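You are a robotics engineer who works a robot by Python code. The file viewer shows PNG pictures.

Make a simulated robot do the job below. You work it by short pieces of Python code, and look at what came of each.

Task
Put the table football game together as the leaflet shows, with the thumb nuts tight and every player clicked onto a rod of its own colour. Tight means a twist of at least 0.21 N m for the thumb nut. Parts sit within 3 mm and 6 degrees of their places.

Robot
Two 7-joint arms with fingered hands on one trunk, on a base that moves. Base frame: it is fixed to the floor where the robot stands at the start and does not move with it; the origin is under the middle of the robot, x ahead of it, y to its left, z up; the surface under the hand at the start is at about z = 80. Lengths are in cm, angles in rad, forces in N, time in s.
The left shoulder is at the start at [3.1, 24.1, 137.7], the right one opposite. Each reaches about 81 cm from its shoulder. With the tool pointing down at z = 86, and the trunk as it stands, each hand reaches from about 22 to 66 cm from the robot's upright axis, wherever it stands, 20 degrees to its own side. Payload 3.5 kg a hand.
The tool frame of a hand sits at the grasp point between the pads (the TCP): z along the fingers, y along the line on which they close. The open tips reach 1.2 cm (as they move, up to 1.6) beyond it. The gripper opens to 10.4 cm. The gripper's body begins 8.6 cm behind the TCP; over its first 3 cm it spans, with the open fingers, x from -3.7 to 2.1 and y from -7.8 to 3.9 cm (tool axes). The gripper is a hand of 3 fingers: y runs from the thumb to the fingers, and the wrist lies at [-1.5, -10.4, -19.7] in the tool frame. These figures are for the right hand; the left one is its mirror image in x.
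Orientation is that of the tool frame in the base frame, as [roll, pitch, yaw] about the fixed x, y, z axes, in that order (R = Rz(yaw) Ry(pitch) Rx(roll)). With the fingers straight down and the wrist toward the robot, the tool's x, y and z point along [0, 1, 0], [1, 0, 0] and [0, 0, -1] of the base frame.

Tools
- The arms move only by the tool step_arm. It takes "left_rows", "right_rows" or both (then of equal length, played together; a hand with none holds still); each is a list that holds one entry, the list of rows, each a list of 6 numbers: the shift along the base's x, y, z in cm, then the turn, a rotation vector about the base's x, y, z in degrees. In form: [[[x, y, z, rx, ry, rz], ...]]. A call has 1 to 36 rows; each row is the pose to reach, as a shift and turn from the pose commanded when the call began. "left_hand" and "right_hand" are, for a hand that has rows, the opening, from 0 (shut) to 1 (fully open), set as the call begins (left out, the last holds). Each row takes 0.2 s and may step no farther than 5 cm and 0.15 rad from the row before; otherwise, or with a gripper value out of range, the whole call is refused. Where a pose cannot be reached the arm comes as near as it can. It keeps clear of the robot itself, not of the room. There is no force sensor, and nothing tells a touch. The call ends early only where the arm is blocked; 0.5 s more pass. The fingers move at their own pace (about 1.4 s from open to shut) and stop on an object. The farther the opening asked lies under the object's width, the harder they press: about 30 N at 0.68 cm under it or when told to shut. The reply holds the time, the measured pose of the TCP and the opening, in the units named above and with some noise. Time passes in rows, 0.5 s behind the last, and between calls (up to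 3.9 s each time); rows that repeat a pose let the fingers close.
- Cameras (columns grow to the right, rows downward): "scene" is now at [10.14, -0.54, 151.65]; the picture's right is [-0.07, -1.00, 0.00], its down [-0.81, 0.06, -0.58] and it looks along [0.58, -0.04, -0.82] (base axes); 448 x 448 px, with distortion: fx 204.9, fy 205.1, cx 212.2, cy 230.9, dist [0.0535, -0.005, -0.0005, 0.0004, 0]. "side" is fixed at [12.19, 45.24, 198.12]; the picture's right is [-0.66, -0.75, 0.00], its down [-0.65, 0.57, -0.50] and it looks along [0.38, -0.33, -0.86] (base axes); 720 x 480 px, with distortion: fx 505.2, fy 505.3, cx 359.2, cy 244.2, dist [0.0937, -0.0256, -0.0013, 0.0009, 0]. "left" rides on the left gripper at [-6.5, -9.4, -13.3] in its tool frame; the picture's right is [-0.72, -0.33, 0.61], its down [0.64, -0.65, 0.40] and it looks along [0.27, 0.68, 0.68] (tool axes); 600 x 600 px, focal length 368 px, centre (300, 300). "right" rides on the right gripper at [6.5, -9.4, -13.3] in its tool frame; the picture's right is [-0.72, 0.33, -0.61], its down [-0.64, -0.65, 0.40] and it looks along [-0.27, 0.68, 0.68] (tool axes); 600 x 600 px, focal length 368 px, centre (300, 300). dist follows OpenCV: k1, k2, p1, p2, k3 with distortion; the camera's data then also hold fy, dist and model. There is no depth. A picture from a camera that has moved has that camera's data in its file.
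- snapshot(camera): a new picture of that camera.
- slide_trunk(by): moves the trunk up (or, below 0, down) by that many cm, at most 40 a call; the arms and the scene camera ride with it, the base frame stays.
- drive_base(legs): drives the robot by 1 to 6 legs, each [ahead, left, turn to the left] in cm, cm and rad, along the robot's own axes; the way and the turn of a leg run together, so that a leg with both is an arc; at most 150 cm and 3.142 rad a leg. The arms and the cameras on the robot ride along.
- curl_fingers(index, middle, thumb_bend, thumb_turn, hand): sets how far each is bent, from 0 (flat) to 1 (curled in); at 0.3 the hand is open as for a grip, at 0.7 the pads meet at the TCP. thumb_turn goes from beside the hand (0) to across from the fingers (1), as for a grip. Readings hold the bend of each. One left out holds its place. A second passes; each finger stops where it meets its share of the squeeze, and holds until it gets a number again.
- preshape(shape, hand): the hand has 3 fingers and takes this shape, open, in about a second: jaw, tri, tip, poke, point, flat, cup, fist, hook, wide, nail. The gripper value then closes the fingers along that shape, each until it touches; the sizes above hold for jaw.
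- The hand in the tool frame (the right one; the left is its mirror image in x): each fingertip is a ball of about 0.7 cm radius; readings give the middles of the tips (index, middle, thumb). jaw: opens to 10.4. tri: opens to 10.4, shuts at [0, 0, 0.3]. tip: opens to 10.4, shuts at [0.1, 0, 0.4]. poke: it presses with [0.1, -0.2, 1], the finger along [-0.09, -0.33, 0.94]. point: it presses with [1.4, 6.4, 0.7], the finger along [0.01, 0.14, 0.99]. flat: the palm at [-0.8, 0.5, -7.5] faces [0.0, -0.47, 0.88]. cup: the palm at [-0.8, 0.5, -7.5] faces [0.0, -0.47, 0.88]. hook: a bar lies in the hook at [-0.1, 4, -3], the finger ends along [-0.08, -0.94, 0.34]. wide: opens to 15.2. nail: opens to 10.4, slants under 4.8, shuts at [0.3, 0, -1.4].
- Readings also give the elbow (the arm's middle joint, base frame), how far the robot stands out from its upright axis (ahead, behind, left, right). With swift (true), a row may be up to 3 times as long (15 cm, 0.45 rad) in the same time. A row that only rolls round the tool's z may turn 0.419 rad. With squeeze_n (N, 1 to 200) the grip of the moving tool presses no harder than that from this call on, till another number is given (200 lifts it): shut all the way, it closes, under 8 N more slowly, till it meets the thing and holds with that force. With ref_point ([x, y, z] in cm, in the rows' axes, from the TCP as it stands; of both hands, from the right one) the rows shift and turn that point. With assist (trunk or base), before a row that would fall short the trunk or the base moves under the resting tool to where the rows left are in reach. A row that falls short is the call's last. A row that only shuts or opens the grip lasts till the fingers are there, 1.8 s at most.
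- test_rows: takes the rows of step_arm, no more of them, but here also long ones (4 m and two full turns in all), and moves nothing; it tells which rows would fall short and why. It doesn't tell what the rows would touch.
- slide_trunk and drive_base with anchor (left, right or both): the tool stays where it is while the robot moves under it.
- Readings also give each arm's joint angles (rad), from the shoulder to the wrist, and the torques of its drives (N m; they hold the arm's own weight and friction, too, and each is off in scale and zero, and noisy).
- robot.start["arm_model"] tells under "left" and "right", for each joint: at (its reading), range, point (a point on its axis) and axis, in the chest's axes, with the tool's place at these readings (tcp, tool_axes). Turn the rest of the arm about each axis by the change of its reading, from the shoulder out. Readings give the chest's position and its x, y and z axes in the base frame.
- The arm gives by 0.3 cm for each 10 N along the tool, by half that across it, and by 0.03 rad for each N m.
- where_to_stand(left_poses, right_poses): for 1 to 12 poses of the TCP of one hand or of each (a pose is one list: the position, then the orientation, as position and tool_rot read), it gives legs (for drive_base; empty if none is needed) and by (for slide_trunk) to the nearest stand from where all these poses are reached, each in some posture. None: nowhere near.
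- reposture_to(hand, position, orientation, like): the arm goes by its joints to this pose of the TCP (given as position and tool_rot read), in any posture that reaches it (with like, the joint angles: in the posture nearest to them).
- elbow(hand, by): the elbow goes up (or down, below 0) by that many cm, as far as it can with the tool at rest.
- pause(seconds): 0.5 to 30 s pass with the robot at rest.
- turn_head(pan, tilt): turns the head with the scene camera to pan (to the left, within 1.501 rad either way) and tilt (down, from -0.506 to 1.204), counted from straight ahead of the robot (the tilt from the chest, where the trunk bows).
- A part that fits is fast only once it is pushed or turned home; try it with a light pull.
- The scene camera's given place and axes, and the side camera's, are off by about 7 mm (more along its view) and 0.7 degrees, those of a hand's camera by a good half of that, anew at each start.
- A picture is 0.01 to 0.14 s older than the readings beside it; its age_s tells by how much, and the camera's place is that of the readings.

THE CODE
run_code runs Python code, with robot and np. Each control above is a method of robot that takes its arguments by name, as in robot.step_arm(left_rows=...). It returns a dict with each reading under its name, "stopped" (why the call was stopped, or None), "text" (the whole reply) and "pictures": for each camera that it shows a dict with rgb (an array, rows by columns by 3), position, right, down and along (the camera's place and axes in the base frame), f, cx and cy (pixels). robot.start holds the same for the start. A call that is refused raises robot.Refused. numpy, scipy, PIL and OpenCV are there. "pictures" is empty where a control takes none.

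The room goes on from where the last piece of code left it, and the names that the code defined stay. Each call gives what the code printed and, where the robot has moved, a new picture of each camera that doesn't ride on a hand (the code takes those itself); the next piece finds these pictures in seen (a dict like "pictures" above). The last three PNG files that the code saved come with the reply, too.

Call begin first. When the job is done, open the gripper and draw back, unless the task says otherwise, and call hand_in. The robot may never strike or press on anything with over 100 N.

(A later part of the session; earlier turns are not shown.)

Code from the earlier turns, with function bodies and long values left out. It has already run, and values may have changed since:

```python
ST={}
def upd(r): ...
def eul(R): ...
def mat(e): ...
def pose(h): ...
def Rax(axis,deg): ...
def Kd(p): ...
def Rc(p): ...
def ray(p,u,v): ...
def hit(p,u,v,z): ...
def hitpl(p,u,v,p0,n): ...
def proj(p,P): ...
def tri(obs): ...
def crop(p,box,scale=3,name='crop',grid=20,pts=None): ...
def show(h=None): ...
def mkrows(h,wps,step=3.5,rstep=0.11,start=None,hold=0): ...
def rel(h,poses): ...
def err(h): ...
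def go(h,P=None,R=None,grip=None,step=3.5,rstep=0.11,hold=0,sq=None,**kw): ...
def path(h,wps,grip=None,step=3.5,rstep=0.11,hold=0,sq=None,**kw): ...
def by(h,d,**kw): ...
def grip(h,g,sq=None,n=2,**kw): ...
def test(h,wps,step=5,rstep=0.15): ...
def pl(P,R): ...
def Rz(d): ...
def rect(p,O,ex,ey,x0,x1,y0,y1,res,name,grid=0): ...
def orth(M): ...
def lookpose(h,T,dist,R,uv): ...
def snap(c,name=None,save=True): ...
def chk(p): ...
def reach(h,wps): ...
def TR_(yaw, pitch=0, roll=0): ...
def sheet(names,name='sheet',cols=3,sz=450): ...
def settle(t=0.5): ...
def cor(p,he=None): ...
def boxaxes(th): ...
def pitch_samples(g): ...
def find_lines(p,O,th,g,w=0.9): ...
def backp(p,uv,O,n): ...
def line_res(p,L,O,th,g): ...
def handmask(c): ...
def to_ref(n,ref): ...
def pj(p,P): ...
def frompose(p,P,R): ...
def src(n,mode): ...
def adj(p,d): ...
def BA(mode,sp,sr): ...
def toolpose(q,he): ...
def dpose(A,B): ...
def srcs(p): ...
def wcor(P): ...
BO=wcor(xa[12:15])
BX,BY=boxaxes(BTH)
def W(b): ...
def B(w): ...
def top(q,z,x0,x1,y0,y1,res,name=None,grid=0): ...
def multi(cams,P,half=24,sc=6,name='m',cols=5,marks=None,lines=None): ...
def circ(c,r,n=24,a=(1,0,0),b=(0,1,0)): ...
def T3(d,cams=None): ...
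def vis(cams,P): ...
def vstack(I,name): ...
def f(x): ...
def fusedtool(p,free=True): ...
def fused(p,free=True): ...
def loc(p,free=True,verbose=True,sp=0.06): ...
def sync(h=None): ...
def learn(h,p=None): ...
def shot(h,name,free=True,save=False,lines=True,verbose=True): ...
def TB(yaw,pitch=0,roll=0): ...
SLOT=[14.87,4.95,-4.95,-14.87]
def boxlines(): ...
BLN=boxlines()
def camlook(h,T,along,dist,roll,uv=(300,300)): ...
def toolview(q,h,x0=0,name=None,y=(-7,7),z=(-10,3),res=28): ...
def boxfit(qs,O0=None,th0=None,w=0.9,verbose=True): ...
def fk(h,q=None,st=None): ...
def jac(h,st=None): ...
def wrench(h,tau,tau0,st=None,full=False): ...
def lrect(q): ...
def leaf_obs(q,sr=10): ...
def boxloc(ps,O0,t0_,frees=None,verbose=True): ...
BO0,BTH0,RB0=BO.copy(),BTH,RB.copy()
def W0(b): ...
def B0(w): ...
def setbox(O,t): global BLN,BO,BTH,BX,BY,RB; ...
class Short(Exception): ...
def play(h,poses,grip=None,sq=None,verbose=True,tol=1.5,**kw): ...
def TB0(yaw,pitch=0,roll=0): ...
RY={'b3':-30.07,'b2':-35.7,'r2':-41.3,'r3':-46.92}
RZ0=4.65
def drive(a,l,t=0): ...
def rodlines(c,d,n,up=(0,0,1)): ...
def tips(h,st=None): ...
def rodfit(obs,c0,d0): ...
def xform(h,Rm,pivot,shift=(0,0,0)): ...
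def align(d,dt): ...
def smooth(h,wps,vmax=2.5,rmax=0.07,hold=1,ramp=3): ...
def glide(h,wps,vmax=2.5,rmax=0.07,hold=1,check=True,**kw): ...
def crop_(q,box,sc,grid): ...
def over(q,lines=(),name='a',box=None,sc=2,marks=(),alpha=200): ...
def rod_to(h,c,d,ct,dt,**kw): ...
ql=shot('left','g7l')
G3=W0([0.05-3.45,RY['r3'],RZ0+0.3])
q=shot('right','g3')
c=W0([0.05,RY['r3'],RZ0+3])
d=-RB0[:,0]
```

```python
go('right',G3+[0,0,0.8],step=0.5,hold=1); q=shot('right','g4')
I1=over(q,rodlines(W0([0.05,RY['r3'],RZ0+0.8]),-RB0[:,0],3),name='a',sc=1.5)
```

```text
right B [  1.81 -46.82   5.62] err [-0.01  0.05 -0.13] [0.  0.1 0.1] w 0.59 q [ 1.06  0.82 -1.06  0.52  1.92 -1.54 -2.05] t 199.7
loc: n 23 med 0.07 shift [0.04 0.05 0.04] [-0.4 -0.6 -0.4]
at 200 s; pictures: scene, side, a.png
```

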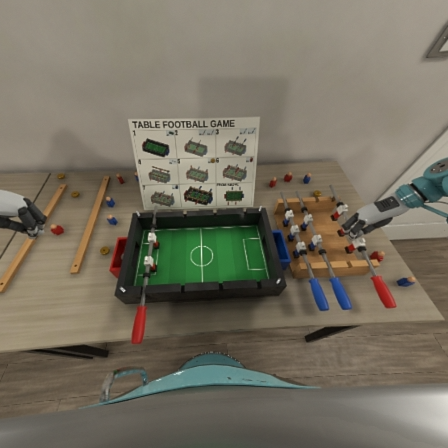

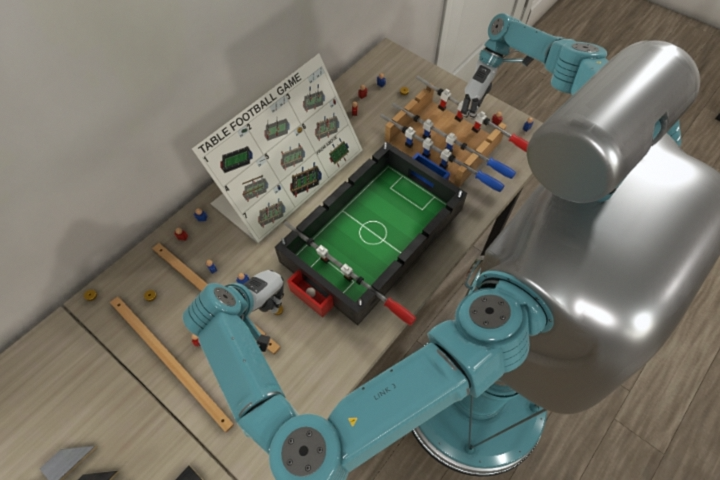

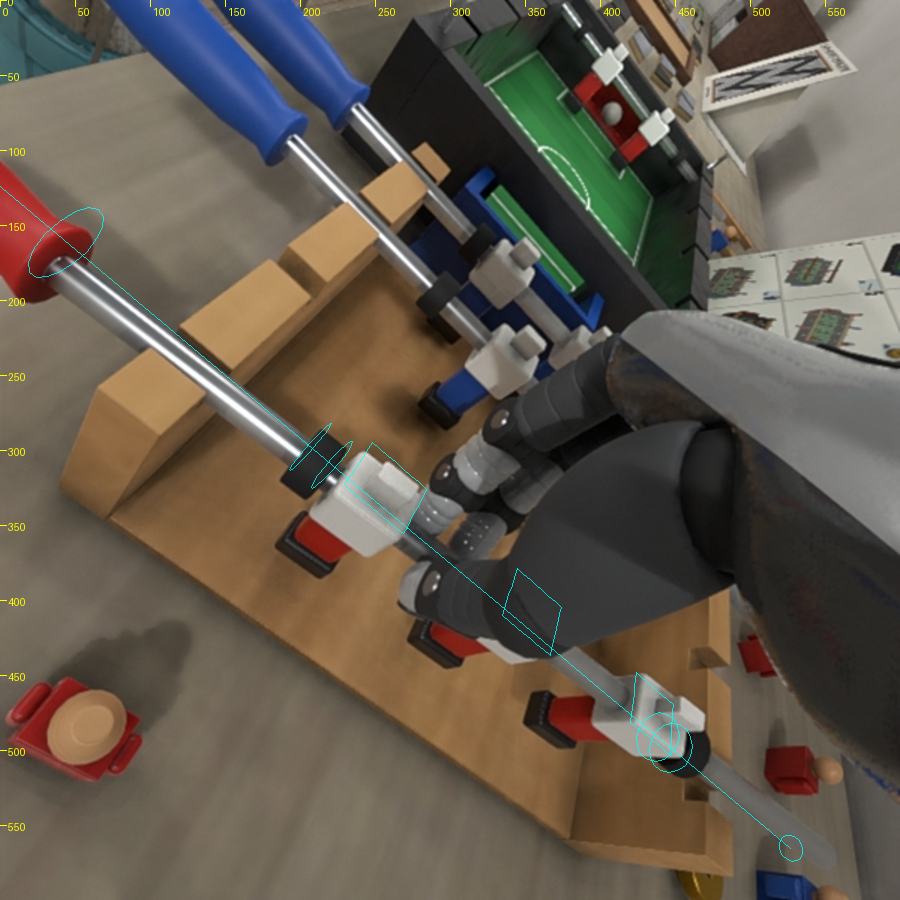

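```python
go('right',G3+[0,0,0.05],step=0.4,hold=1)
grip('right',0.25,n=2)
by('right',[0,0,3.5],step=1.5)
G3=W0([0.05-6.6,RY['r3'],RZ0+0.3])
go('right',G3+[0,0,3.5],TB0(90),grip=0.30,hold=1); q=shot('right','g1')
go('right',G3,TB0(90),step=1.5,hold=1); q=shot('right','g2');print(ST['right_fingertips'])
over(q,rodlines(W0([0.05,RY['r3'],RZ0]),-RB0[:,0],3),marks=tips('right'),box=(120,200,480,520),sc=3);
```

```text
right B [  1.77 -46.78   4.94] err [-0.04  0.09 -0.06] [0.  0.1 0.1] w 0.59 q [ 1.06  0.8  -1.05  0.48  1.91 -1.54 -2.07] t 200.8
right B [  1.78 -46.79   4.96] err [-0.04  0.08 -0.04] [0.  0.1 0.1] w 2.56 q [ 1.06  0.8  -1.05  0.48  1.91 -1.54 -2.07] t 202.4
right B [  1.83 -46.87   8.51] err [0.02 0.   0.01] [-0.   0.1  0.1] w 2.56 q [ 1.06  0.91 -1.03  0.68  1.92 -1.56 -1.94] t 203.4
right B [ -1.34 -46.88   8.41] err [-0.    0.03 -0.04] [0.  0.1 0.1] w 3.07 q [ 0.93  1.05 -0.99  0.95  1.97 -1.48 -1.86] t 204.3
loc: n 33 med 0.05 shift [ 0.04  0.02 -0.02] [-0.5 -0.5 -0.6]
right B [ -1.45 -47.01   5.06] err [-0.11 -0.11  0.11] [0.  0.1 0.1] w 3.07 q [ 0.9   0.98 -0.99  0.82  1.95 -1.46 -1.95] t 205.3
loc: n 18 med 0.05 shift [0.03 0.02 0.03] [ 0.2 -0.7 -0.6]
[[0.9, 2.35, 0.44], [-0.96, 2.29, 0.44], [-0.03, -2.39, 0.27]]
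at 205 s; pictures: scene, side, a.png
```

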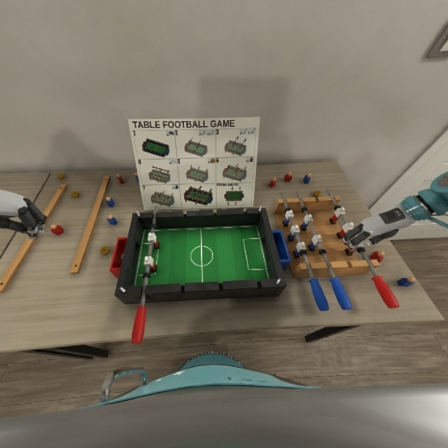

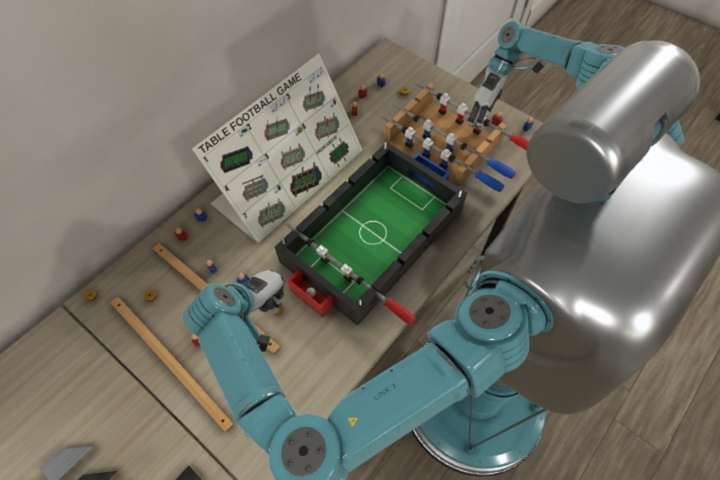

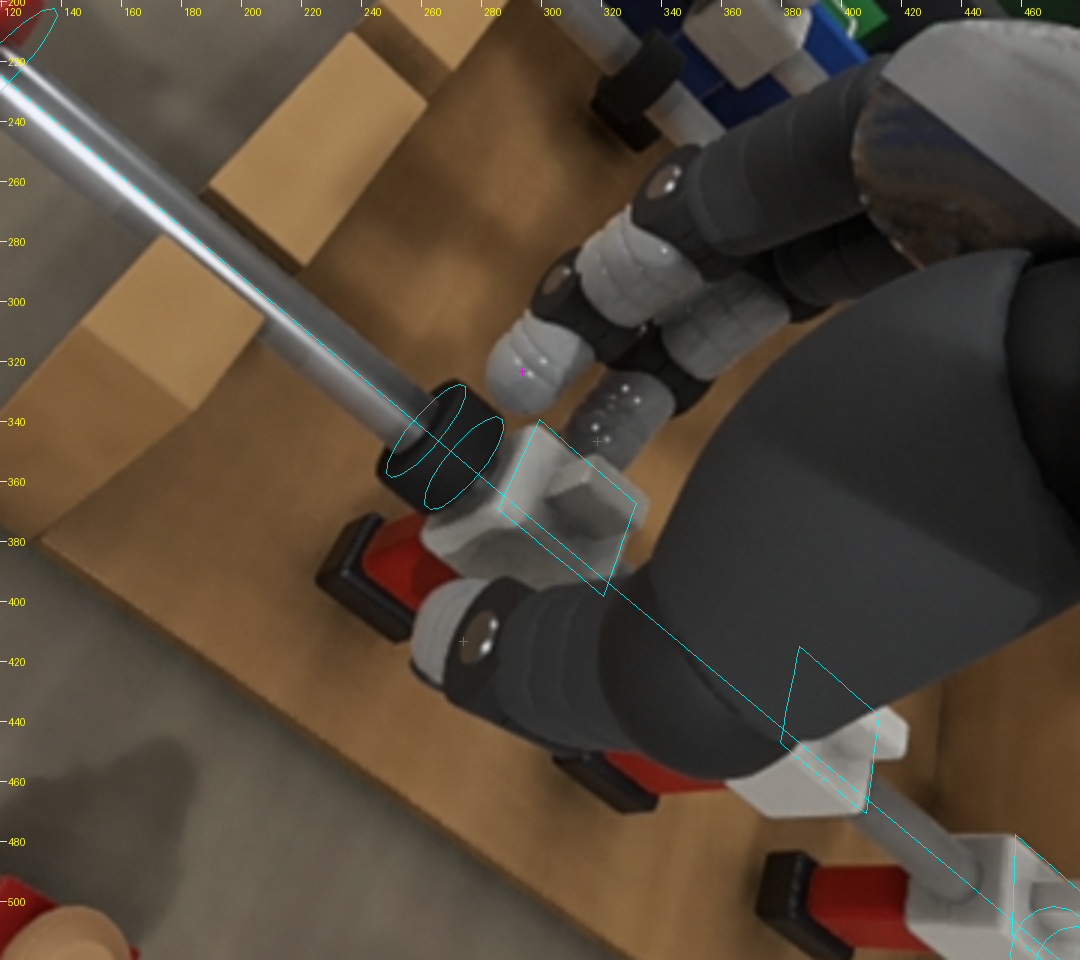

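```python
grip('right',0.095,sq=20,n=3); print(ST['right_fingertips'])
by('right',[0,0,3],step=0.6,hold=3); print(ST['right_fingertips'])
q=shot('right','g3');c=W0([0.05,RY['r3'],RZ0+3]);d=-RB0[:,0]
I1=over(q,rodlines(c,d,3),marks=tips('right'))
settle(2);q=shot('right','g4');over(q,rodlines(c,d,3),name='b');print(ST['right_fingertips'])
```

```text
right B [ -1.45 -47.     5.06] err [-0.1  -0.09  0.11] [0.  0.1 0.1] w 1.54 q [ 0.9   0.98 -0.99  0.82  1.95 -1.46 -1.95] t 206.7
[[0.84, 1.26, 0.39], [-0.95, 1.34, 0.34], [0.03, -1.37, 0.19]]
right B [ -1.34 -46.9    7.79] err [ 0.    0.01 -0.16] [0.  0.1 0.1] w 1.5 q [ 0.92  1.04 -0.97  0.92  1.96 -1.49 -1.88] t 208.4
[[0.84, 1.26, 0.39], [-0.99, 1.41, 0.3], [0.03, -1.37, 0.19]]
loc: n 30 med 0.04 shift [ 0.04  0.01 -0.01] [-1.1 -0.5 -0.9]
loc: n 30 med 0.04 shift [ 0.03  0.   -0.02] [-0.8 -0.4 -0.8]
[[0.84, 1.26, 0.39], [-0.99, 1.41, 0.3], [0.03, -1.37, 0.19]]
at 210 s; pictures: scene, side, a.png, b.png
```

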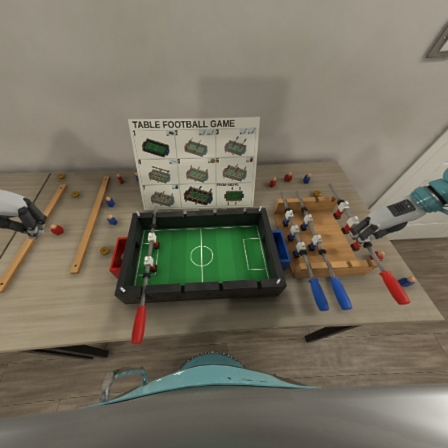

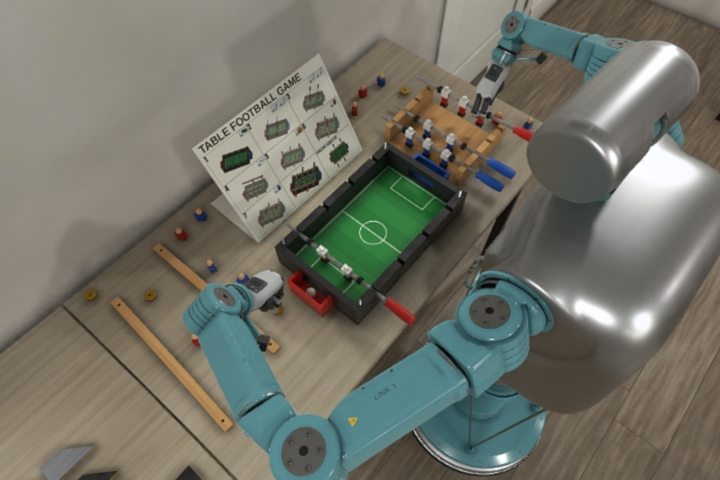

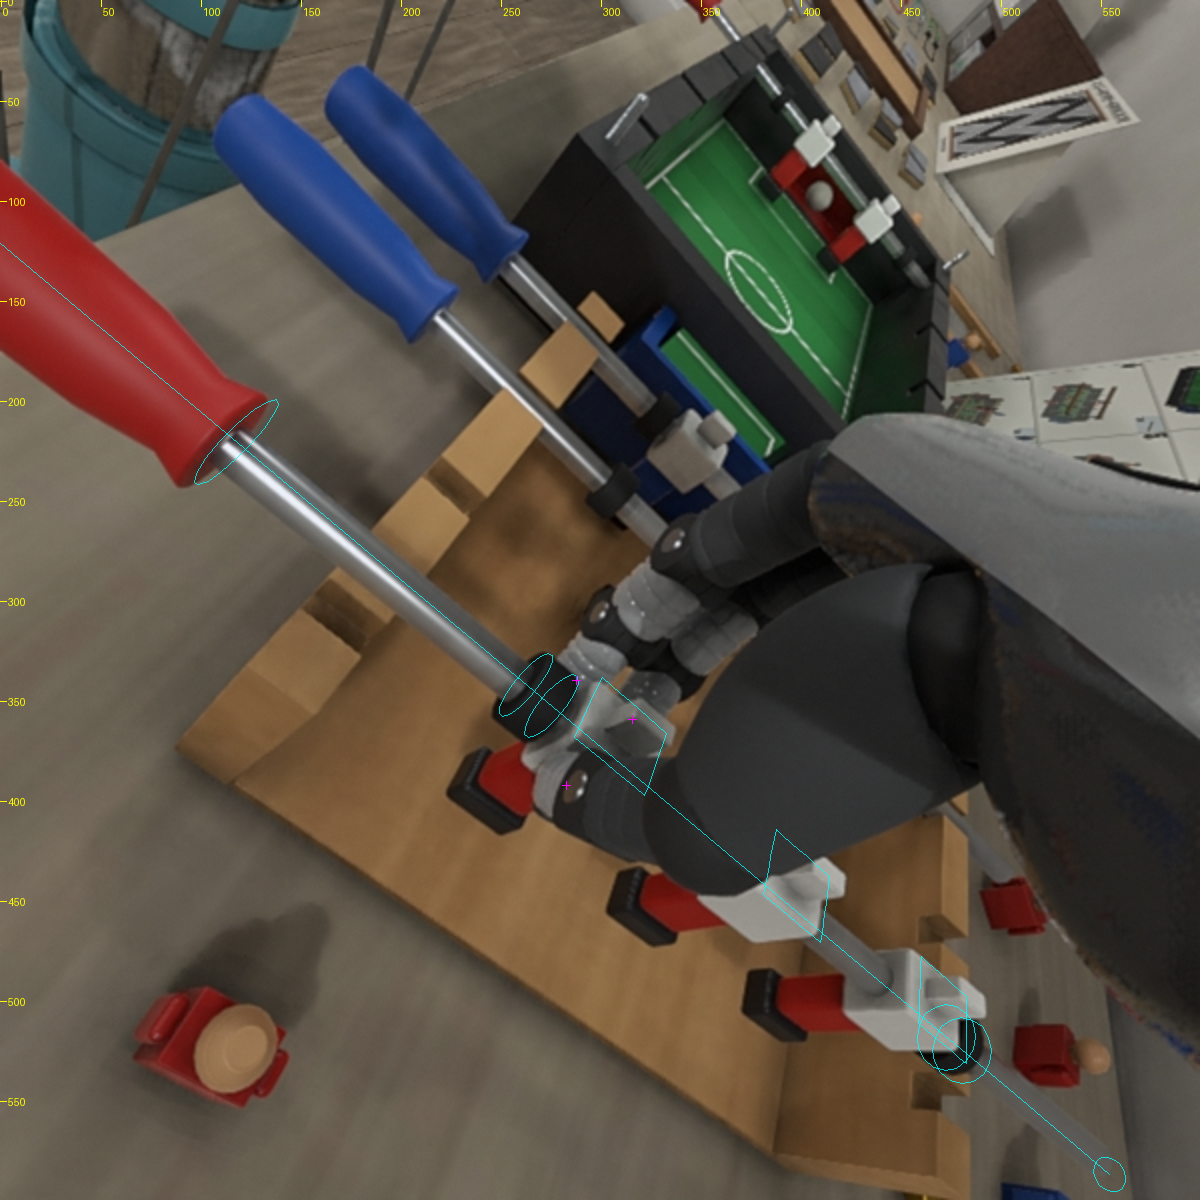

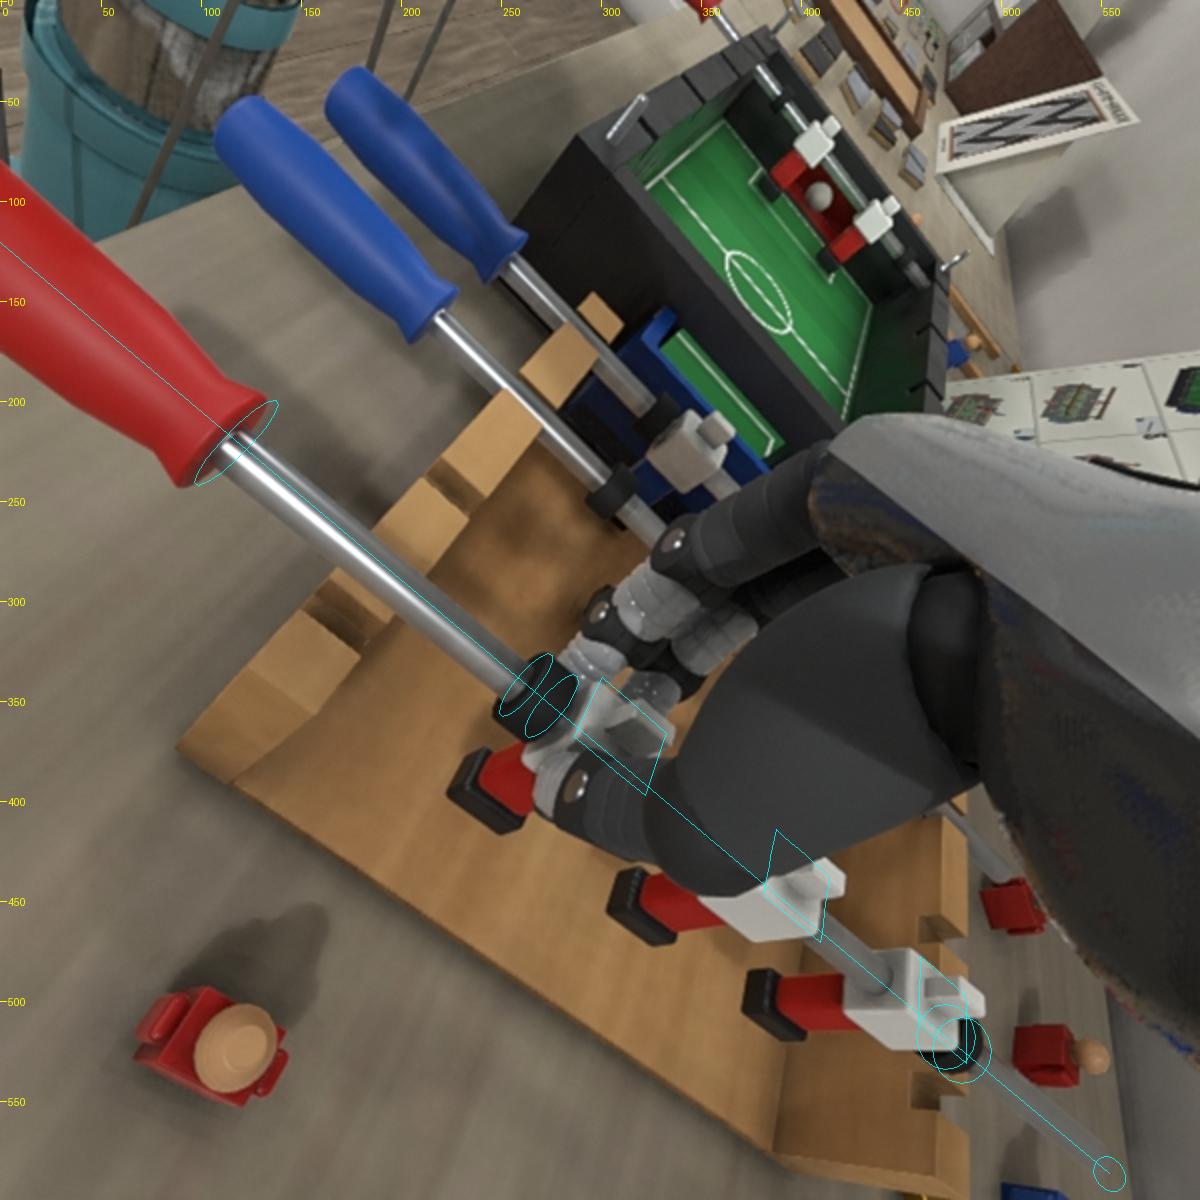

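```python
c,d=rodfit([(q,16.45,112,219.5),(q,8.25,267.5,348.5),(q,-8.25,474,519.5),(q,-17,552,585)],c,d)
go('left',W([-3,18,20]),TB(-75),hold=1)
Rm=align(d,-BX)
wps=[xform('right',Rm,c,[0,0,BO[2]+15.5-c[2]]),xform('right',Rm,c,W([0,SLOT[2],15.5])-c),xform('right',Rm,c,W([0,SLOT[2],8.2])-c)]
glide('right',wps,vmax=2.2,hold=3)
c=W([0,SLOT[2],8.2]);d=-BX
q=shot('right','g7');over(q,rodlines(c,d,3)+BLN);print(ST['right_fingertips'])
ql=shot('left','g7l');over(ql,rodlines(c,d,3)+BLN,name='b',box=(200,0,600,330),sc=3);
```

```text
centre B [  5.15 -46.95   7.71] yaw 1.3 handle up 0.5 res [ 0.3  0.1 -0.6 -0.5  0.8  1.1 -0.4 -0.7]
left B [-2.95 17.85 20.08] err [ 0.05 -0.15  0.08] [-0.1  0.1  0.2] w 0.02 q [ 1.42  1.07 -1.48  1.98  1.73 -0.93 -0.52] t 212.3
right B [-6.52 -4.73  8.33] err [-0.03  0.03 -0.03] [ 0.2  0.1 -0.2] w 1.47 q [ 0.96  0.6  -1.28  1.84  1.28 -0.99 -0.49] t 220.5
loc: n 20 med 0.06 shift [ 0.    0.08 -0.02] [-0.7  0.2  0.5]
[[0.84, 1.26, 0.39], [-0.88, 1.33, 0.34], [0.03, -1.37, 0.19]]
loc: n 129 med 0.14 shift [-0.   -0.08  0.  ] [ 0.7  0.8 -0.1]
at 221 s; pictures: scene, side, a.png, b.png
```

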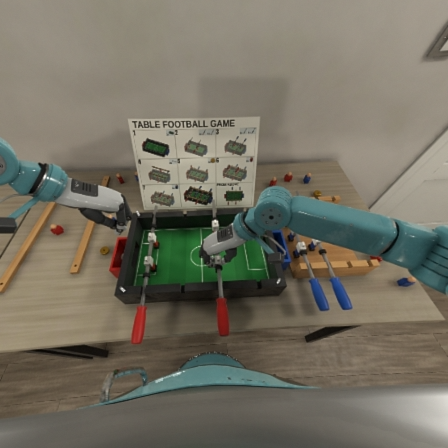

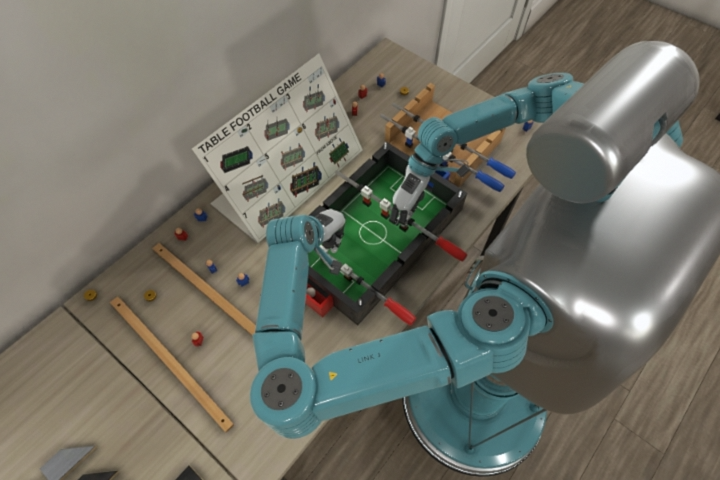

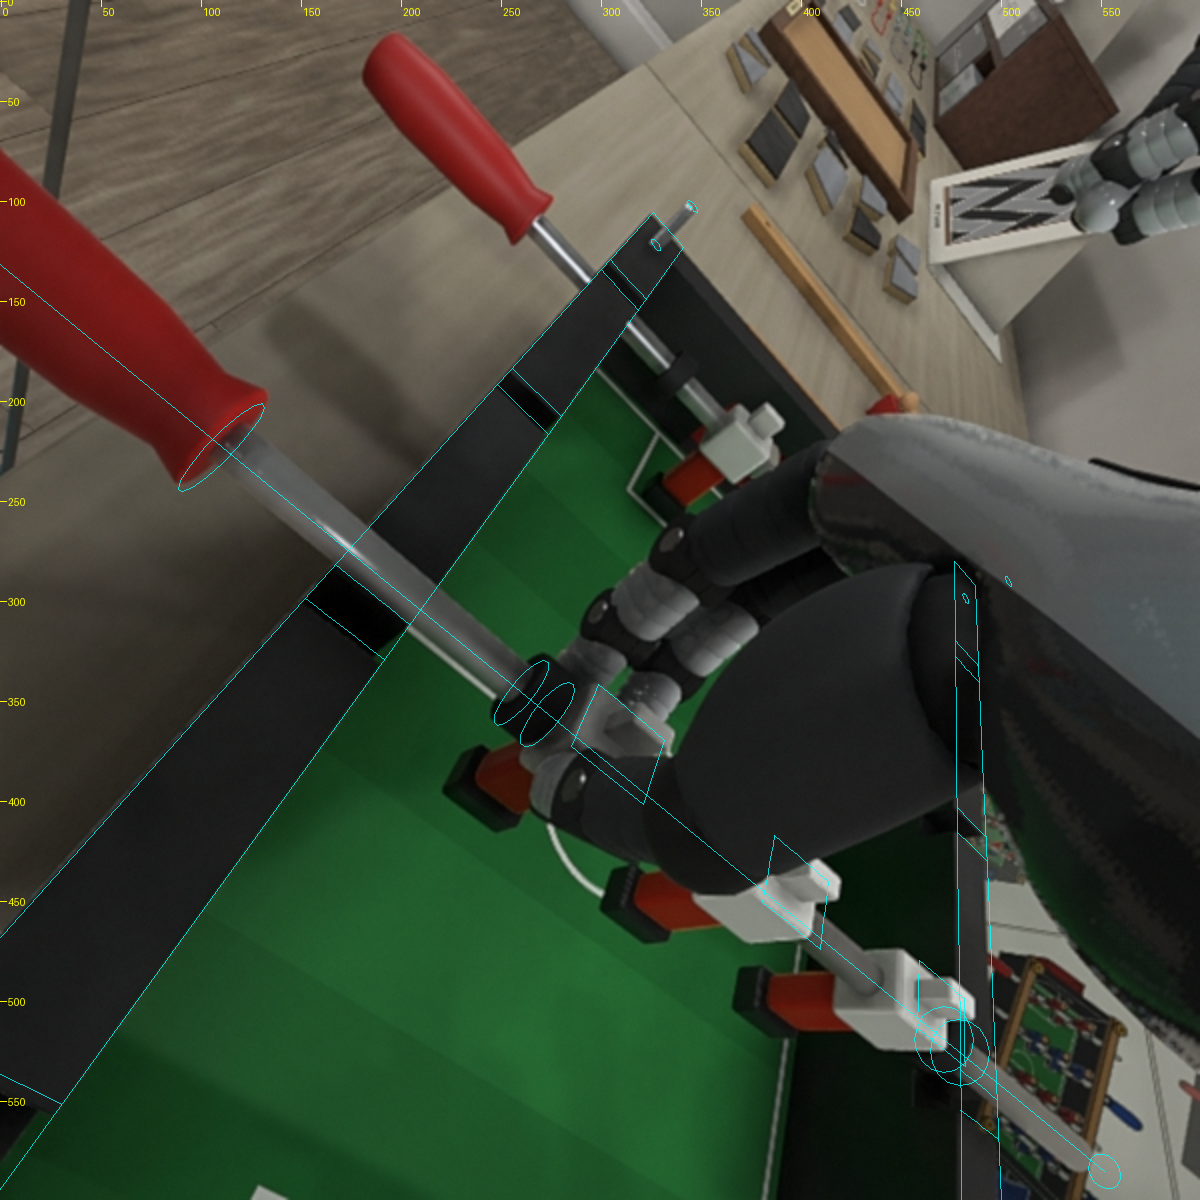

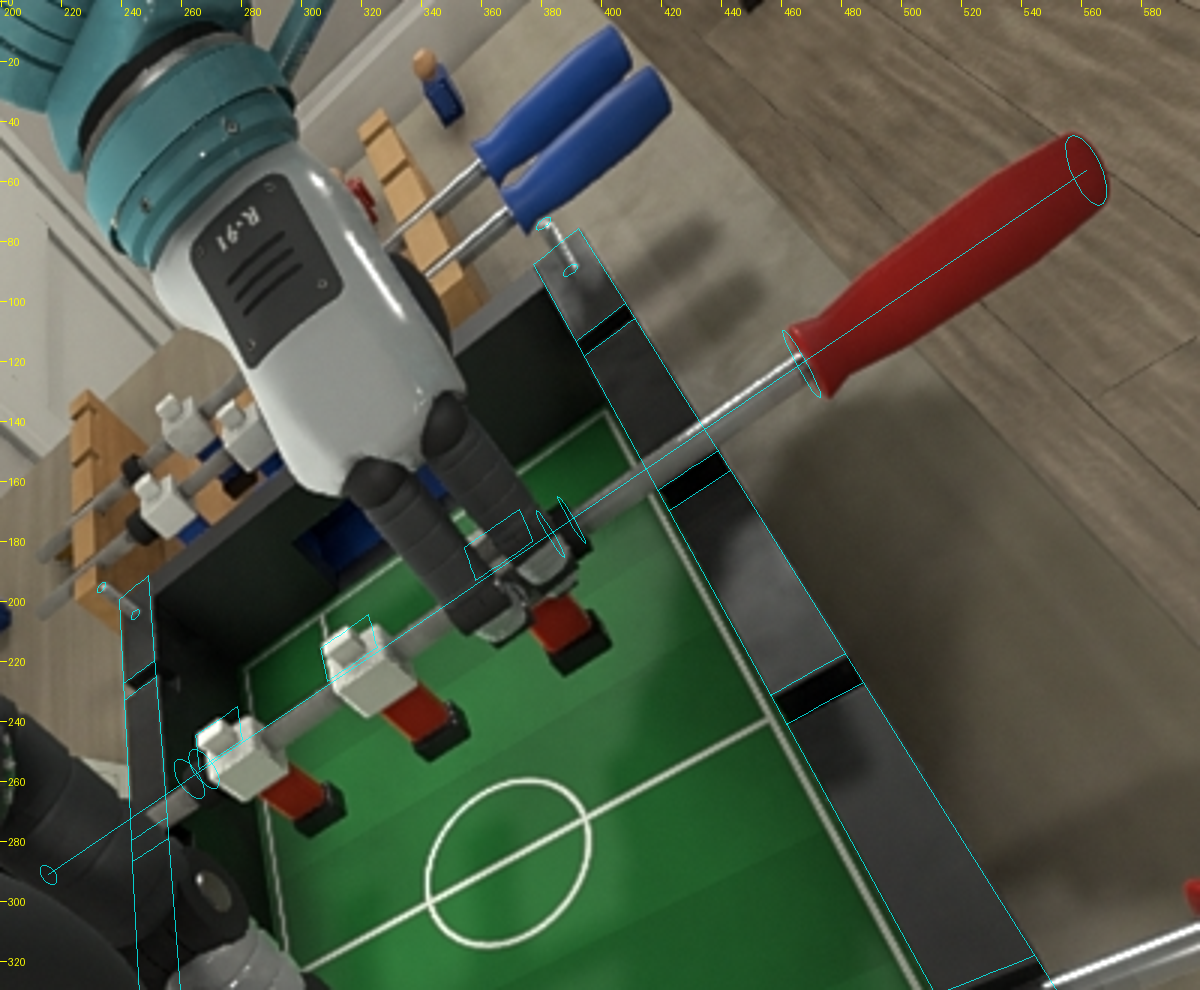

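```python
c,d=rodfit([(q,16.5,112,216.5),(q,8.25,267,349),(q,-8.25,469,518),(q,-17,543,580),(ql,16.5,469,119.5),(ql,24.3,561,56),(ql,8.25,388,177),(ql,-8.25,265,260.5)],c,d)
c,d=rod_to('right',c,d,W([0,SLOT[2],7.5]),-BX,vmax=0.5,rmax=0.01,hold=2)
c,d=rod_to('right',c,d+1e-9,W([0,SLOT[2],5.65]),-BX,vmax=0.4,hold=2)
q=shot('right','g7',free=False);over(q,rodlines(c,d,3)+BLN,sc=1.6);print(ST['right_fingertips'])
ql=shot('left','g7l');over(ql,rodlines(c,d,3)+BLN,name='b',box=(200,0,600,330),sc=2.6);
```

```text
centre B [-0.04 -4.76  8.01] yaw 0.1 handle up 1.0 res [ 0.5  1.7 -0.  -1.   0.4  0.   0.2 -0.  -1.   0.9  1.7 -1.5 -0.4 -0.7  2.4 -0.6]
right B [-6.46 -4.77  7.73] err [ 0.    0.17 -0.01] [ 0. -0. -0.] w 1.47 q [ 0.94  0.61 -1.29  1.84  1.25 -0.97 -0.49] t 221.9
right B [-6.4  -4.88  5.97] err [0.07 0.06 0.08] [ 0. -0. -0.] w 1.48 q [ 0.92  0.6  -1.3   1.79  1.25 -0.94 -0.53] t 223.8
loc: n 14 med 0.03 shift [ 0.03 -0.    0.  ] [-0.4 -0.6 -0.2]
[[0.94, 1.36, 0.29], [-0.88, 1.33, 0.34], [0.0, -1.43, 0.18]]
loc: n 136 med 0.13 shift [ 0.  -0.1  0. ] [ 1.   1.  -0.1]
at 224 s; pictures: scene, side, a.png, b.png
```

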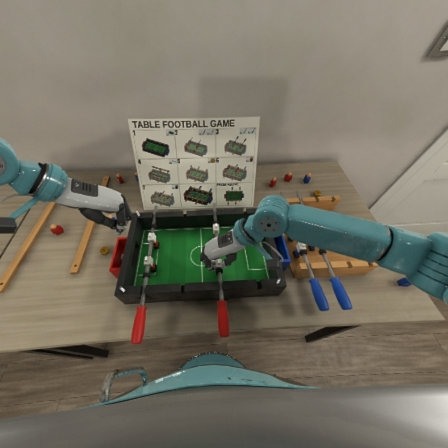

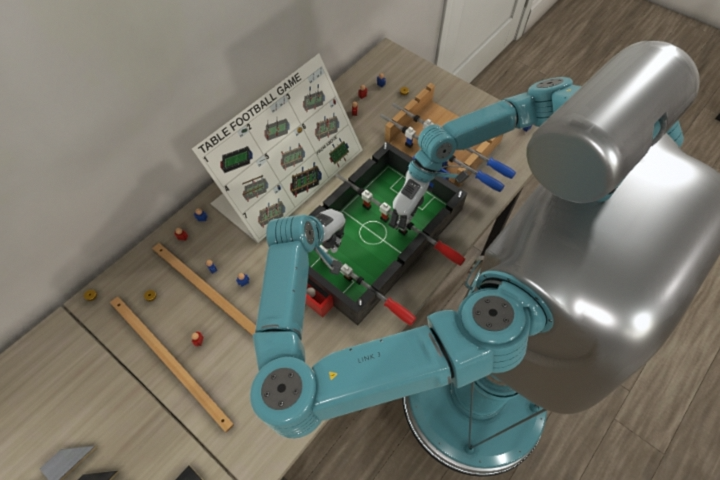

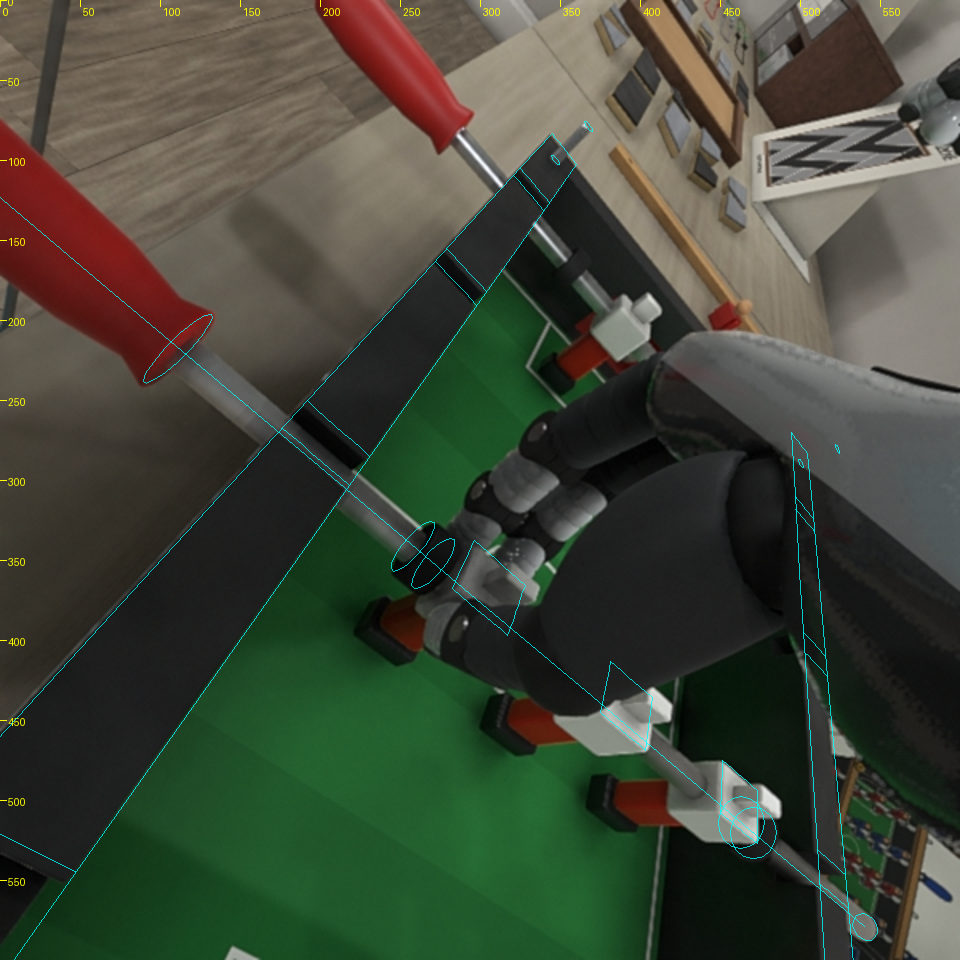

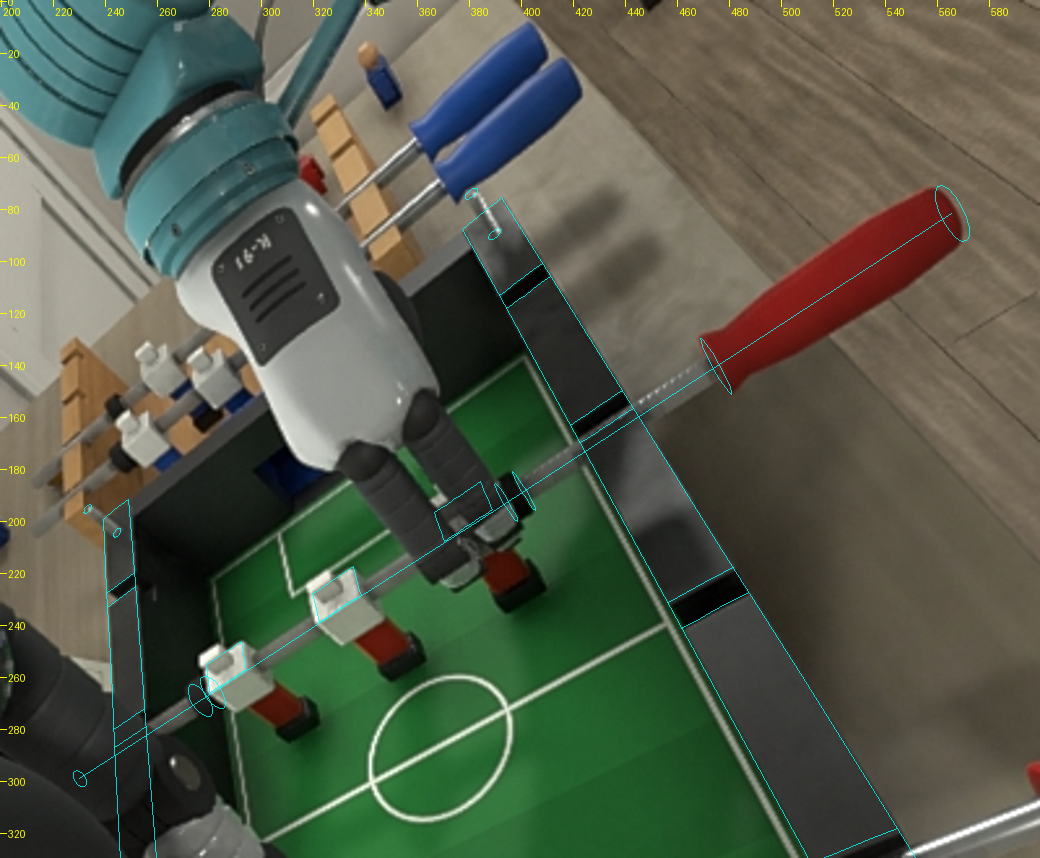

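```python
by('right',[0,0,-0.1]); grip('right',0.32,n=3)
by('right',[0,0,10],step=2)
go('left',W([-3,22,22]),TB(-75))
glide('right',[(W([4,-35,18]),TB(60))],vmax=4,rmax=0.12)
drive(0,18)
Gb3=W0([0.05-6.6,RY['b3'],RZ0+0.3]);Gb2=W0([0.05-4.1,RY['b2'],RZ0+0.3])
for Gp in (Gb3,Gb2):
    print(test('right',[(Gp+[0,0,12]+5*BX,TB0(0)),(Gp+[0,0,12],TB0(-90)),(Gp,TB0(-90))]))
```

```text
right B [-6.39 -4.94  5.89] err [ 0.08 -0.    0.1 ] [ 0.1  0.  -0.1] w 1.48 q [ 0.92  0.6  -1.3   1.79  1.24 -0.94 -0.53] t 224.3
right B [-6.47 -4.92  5.82] err [-0.01  0.02  0.03] [ 0.2  0.1 -0.1] w 3.52 q [ 0.91  0.6  -1.3   1.8   1.24 -0.94 -0.53] t 225.8
right B [-6.39 -4.73 15.95] err [0.08 0.21 0.16] [0.  0.1 0. ] w 3.52 q [ 1.08  0.64 -1.23  1.97  1.34 -1.11 -0.36] t 227.3
left B [-3.13 22.06 22.07] err [-0.13  0.06  0.07] [-0.2  0.1  0.2] w 0.02 q [ 1.43  1.17 -1.43  1.95  1.84 -1.   -0.65] t 228.2
right B [  4.06 -34.98  17.96] err [ 0.06  0.02 -0.04] [ 0.4 -0.1 -0.2] w 3.52 q [ 1.01  1.16 -0.97  1.57  1.78 -1.09 -0.81] t 230.8
base [14.7, 7.46, 0.143] [-45.2  16.7 -81.9] None 232.7
every row is in reach
right fingertips at the last pose, as now bent (base frame): [[65.4, -35.5, 86.4], [63.6, -35.7, 86.5], [63.8, -30.8, 86.5]]
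every row is in reach
right fingertips at the last pose, as now bent (base frame): [[68.7, -40.7, 86.4], [66.9, -40.9, 86.5], [67.1, -36.0, 86.5]]
at 233 s; pictures: scene, side
```

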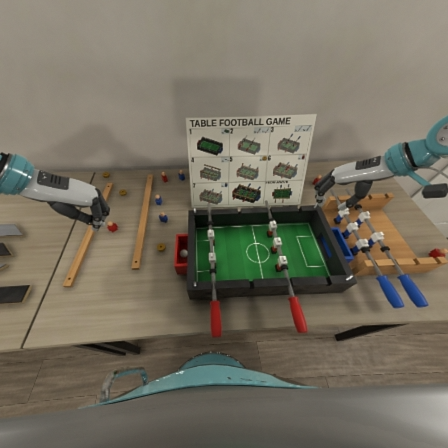

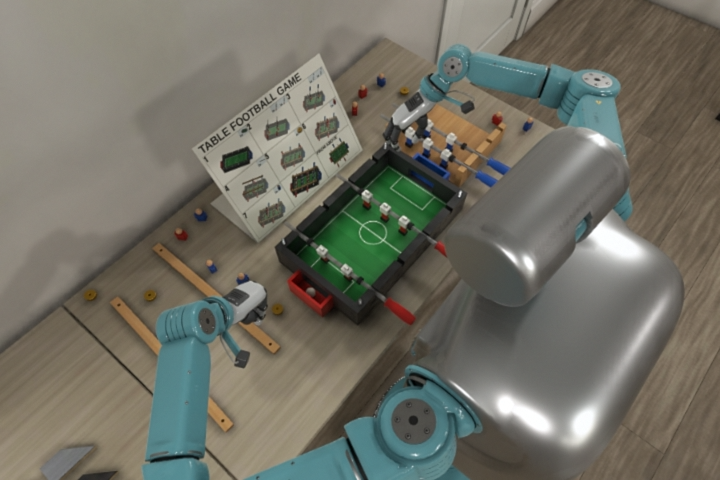

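```python
glide('right',[(Gb3+[0,0,12]+5*BX,TB0(0)),(Gb3+[0,0,12],TB0(-90)),(Gb3+[0,0,3.5],TB0(-90))],vmax=4,rmax=0.12,grip=0.3)
q=shot('right','g1')
L2_=sum([rodlines(W0([0.05,RY[k],RZ0]),-RB0[:,0],int(k[1])) for k in ('b3','b2')],[])
over(q,L2_,marks=tips('right'))
print(test('right',[(Gb3,TB0(-90)),(Gb3+[0,0,12],TB0(-90)),(W([3,-22,17]),TB(0)),(W([5,-5,17]),TB(90)),(W([6.6,SLOT[1],17]),TB(90)),(W([6.6,SLOT[1],6]),TB(90))]))
```

```text
right B [ -1.48 -30.21   8.44] err [ 0.04 -0.16 -0.01] [-0.2 -0.1  0. ] w 3.2 q [ 0.81  1.07 -1.04  1.7   0.63 -1.74  2.14] t 240.3
loc: no lines
every row is in reach
right fingertips at the last pose, as now bent (base frame): [[66.4, 4.7, 87.4], [68.1, 5.0, 87.4], [67.9, 0.3, 87.5]]
at 240 s; pictures: scene, side, a.png
```

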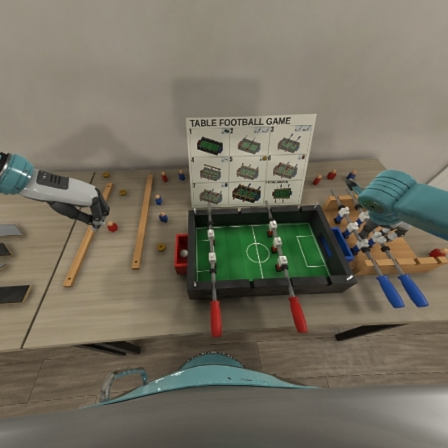

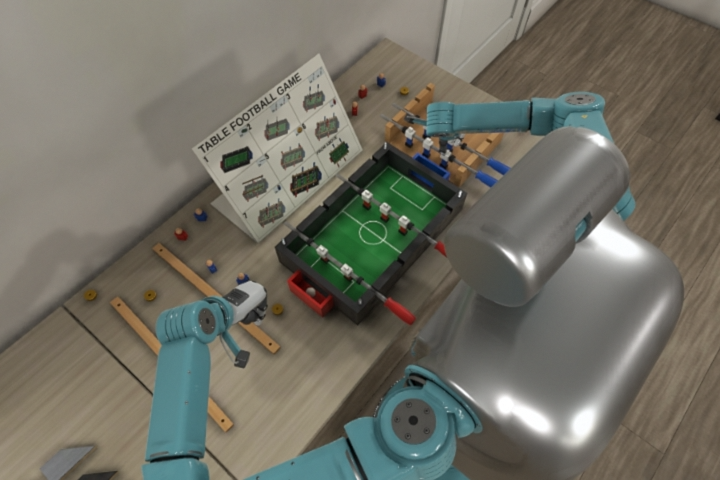

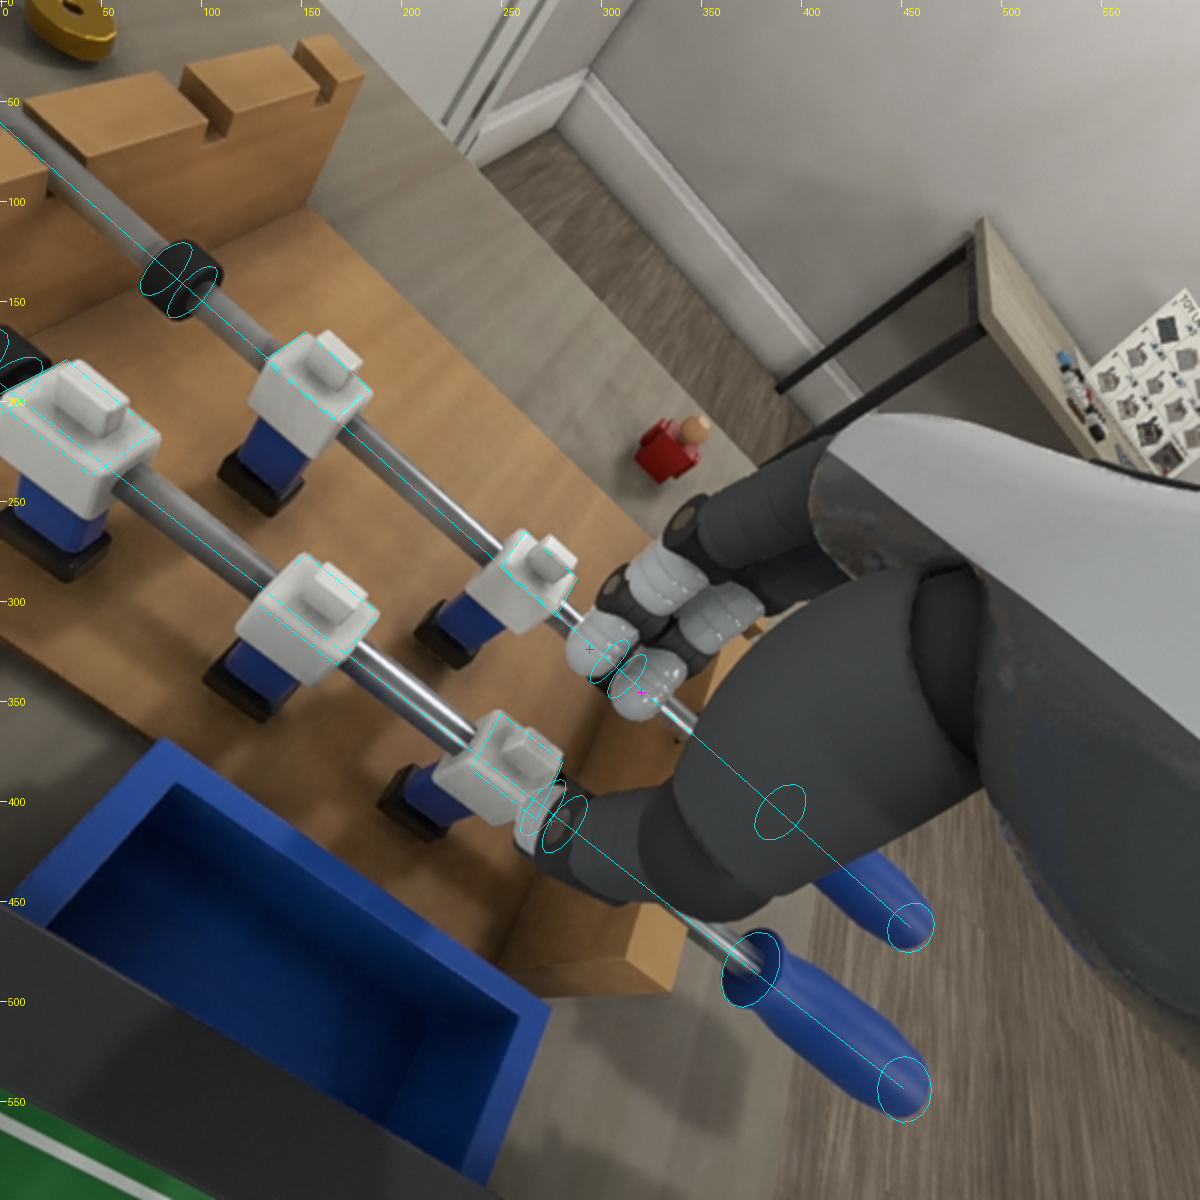

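```python
go('right',Gb3,TB0(-90),step=1.5,hold=1); q=shot('right','g2')
grip('right',0.09,sq=20,n=3); print(ST['right_fingertips'])
by('right',[0,0,3],step=0.6,hold=3); print(ST['right_fingertips'])
settle(1)
q=shot('right','g3');c=W0([0.05,RY['b3'],RZ0+3]);d=-RB0[:,0]
I1=over(q,rodlines(c,d,3),marks=tips('right'))
```

```text
right B [ -1.56 -30.1    4.82] err [-0.03 -0.05 -0.13] [-0.2 -0.1  0. ] w 3.2 q [ 0.76  1.03 -1.06  1.63  0.58 -1.68  2.16] t 241.4
loc: no lines
right B [ -1.53 -30.16   4.81] err [ 0.02 -0.11 -0.1 ] [-0.2 -0.2  0. ] w 1.46 q [ 0.76  1.03 -1.06  1.63  0.58 -1.67  2.16] t 242.8
[[0.92, 1.36, 0.42], [-0.86, 1.5, 0.27], [-0.01, -1.34, 0.21]]
right B [ -1.48 -29.96   7.88] err [ 0.08  0.09 -0.03] [-0.2 -0.1  0. ] w 1.38 q [ 0.79  1.06 -1.03  1.7   0.61 -1.74  2.14] t 244.5
[[0.76, 1.32, 0.4], [-0.89, 1.4, 0.3], [-0.01, -1.34, 0.21]]
loc: no lines
at 246 s; pictures: scene, side, a.png
```

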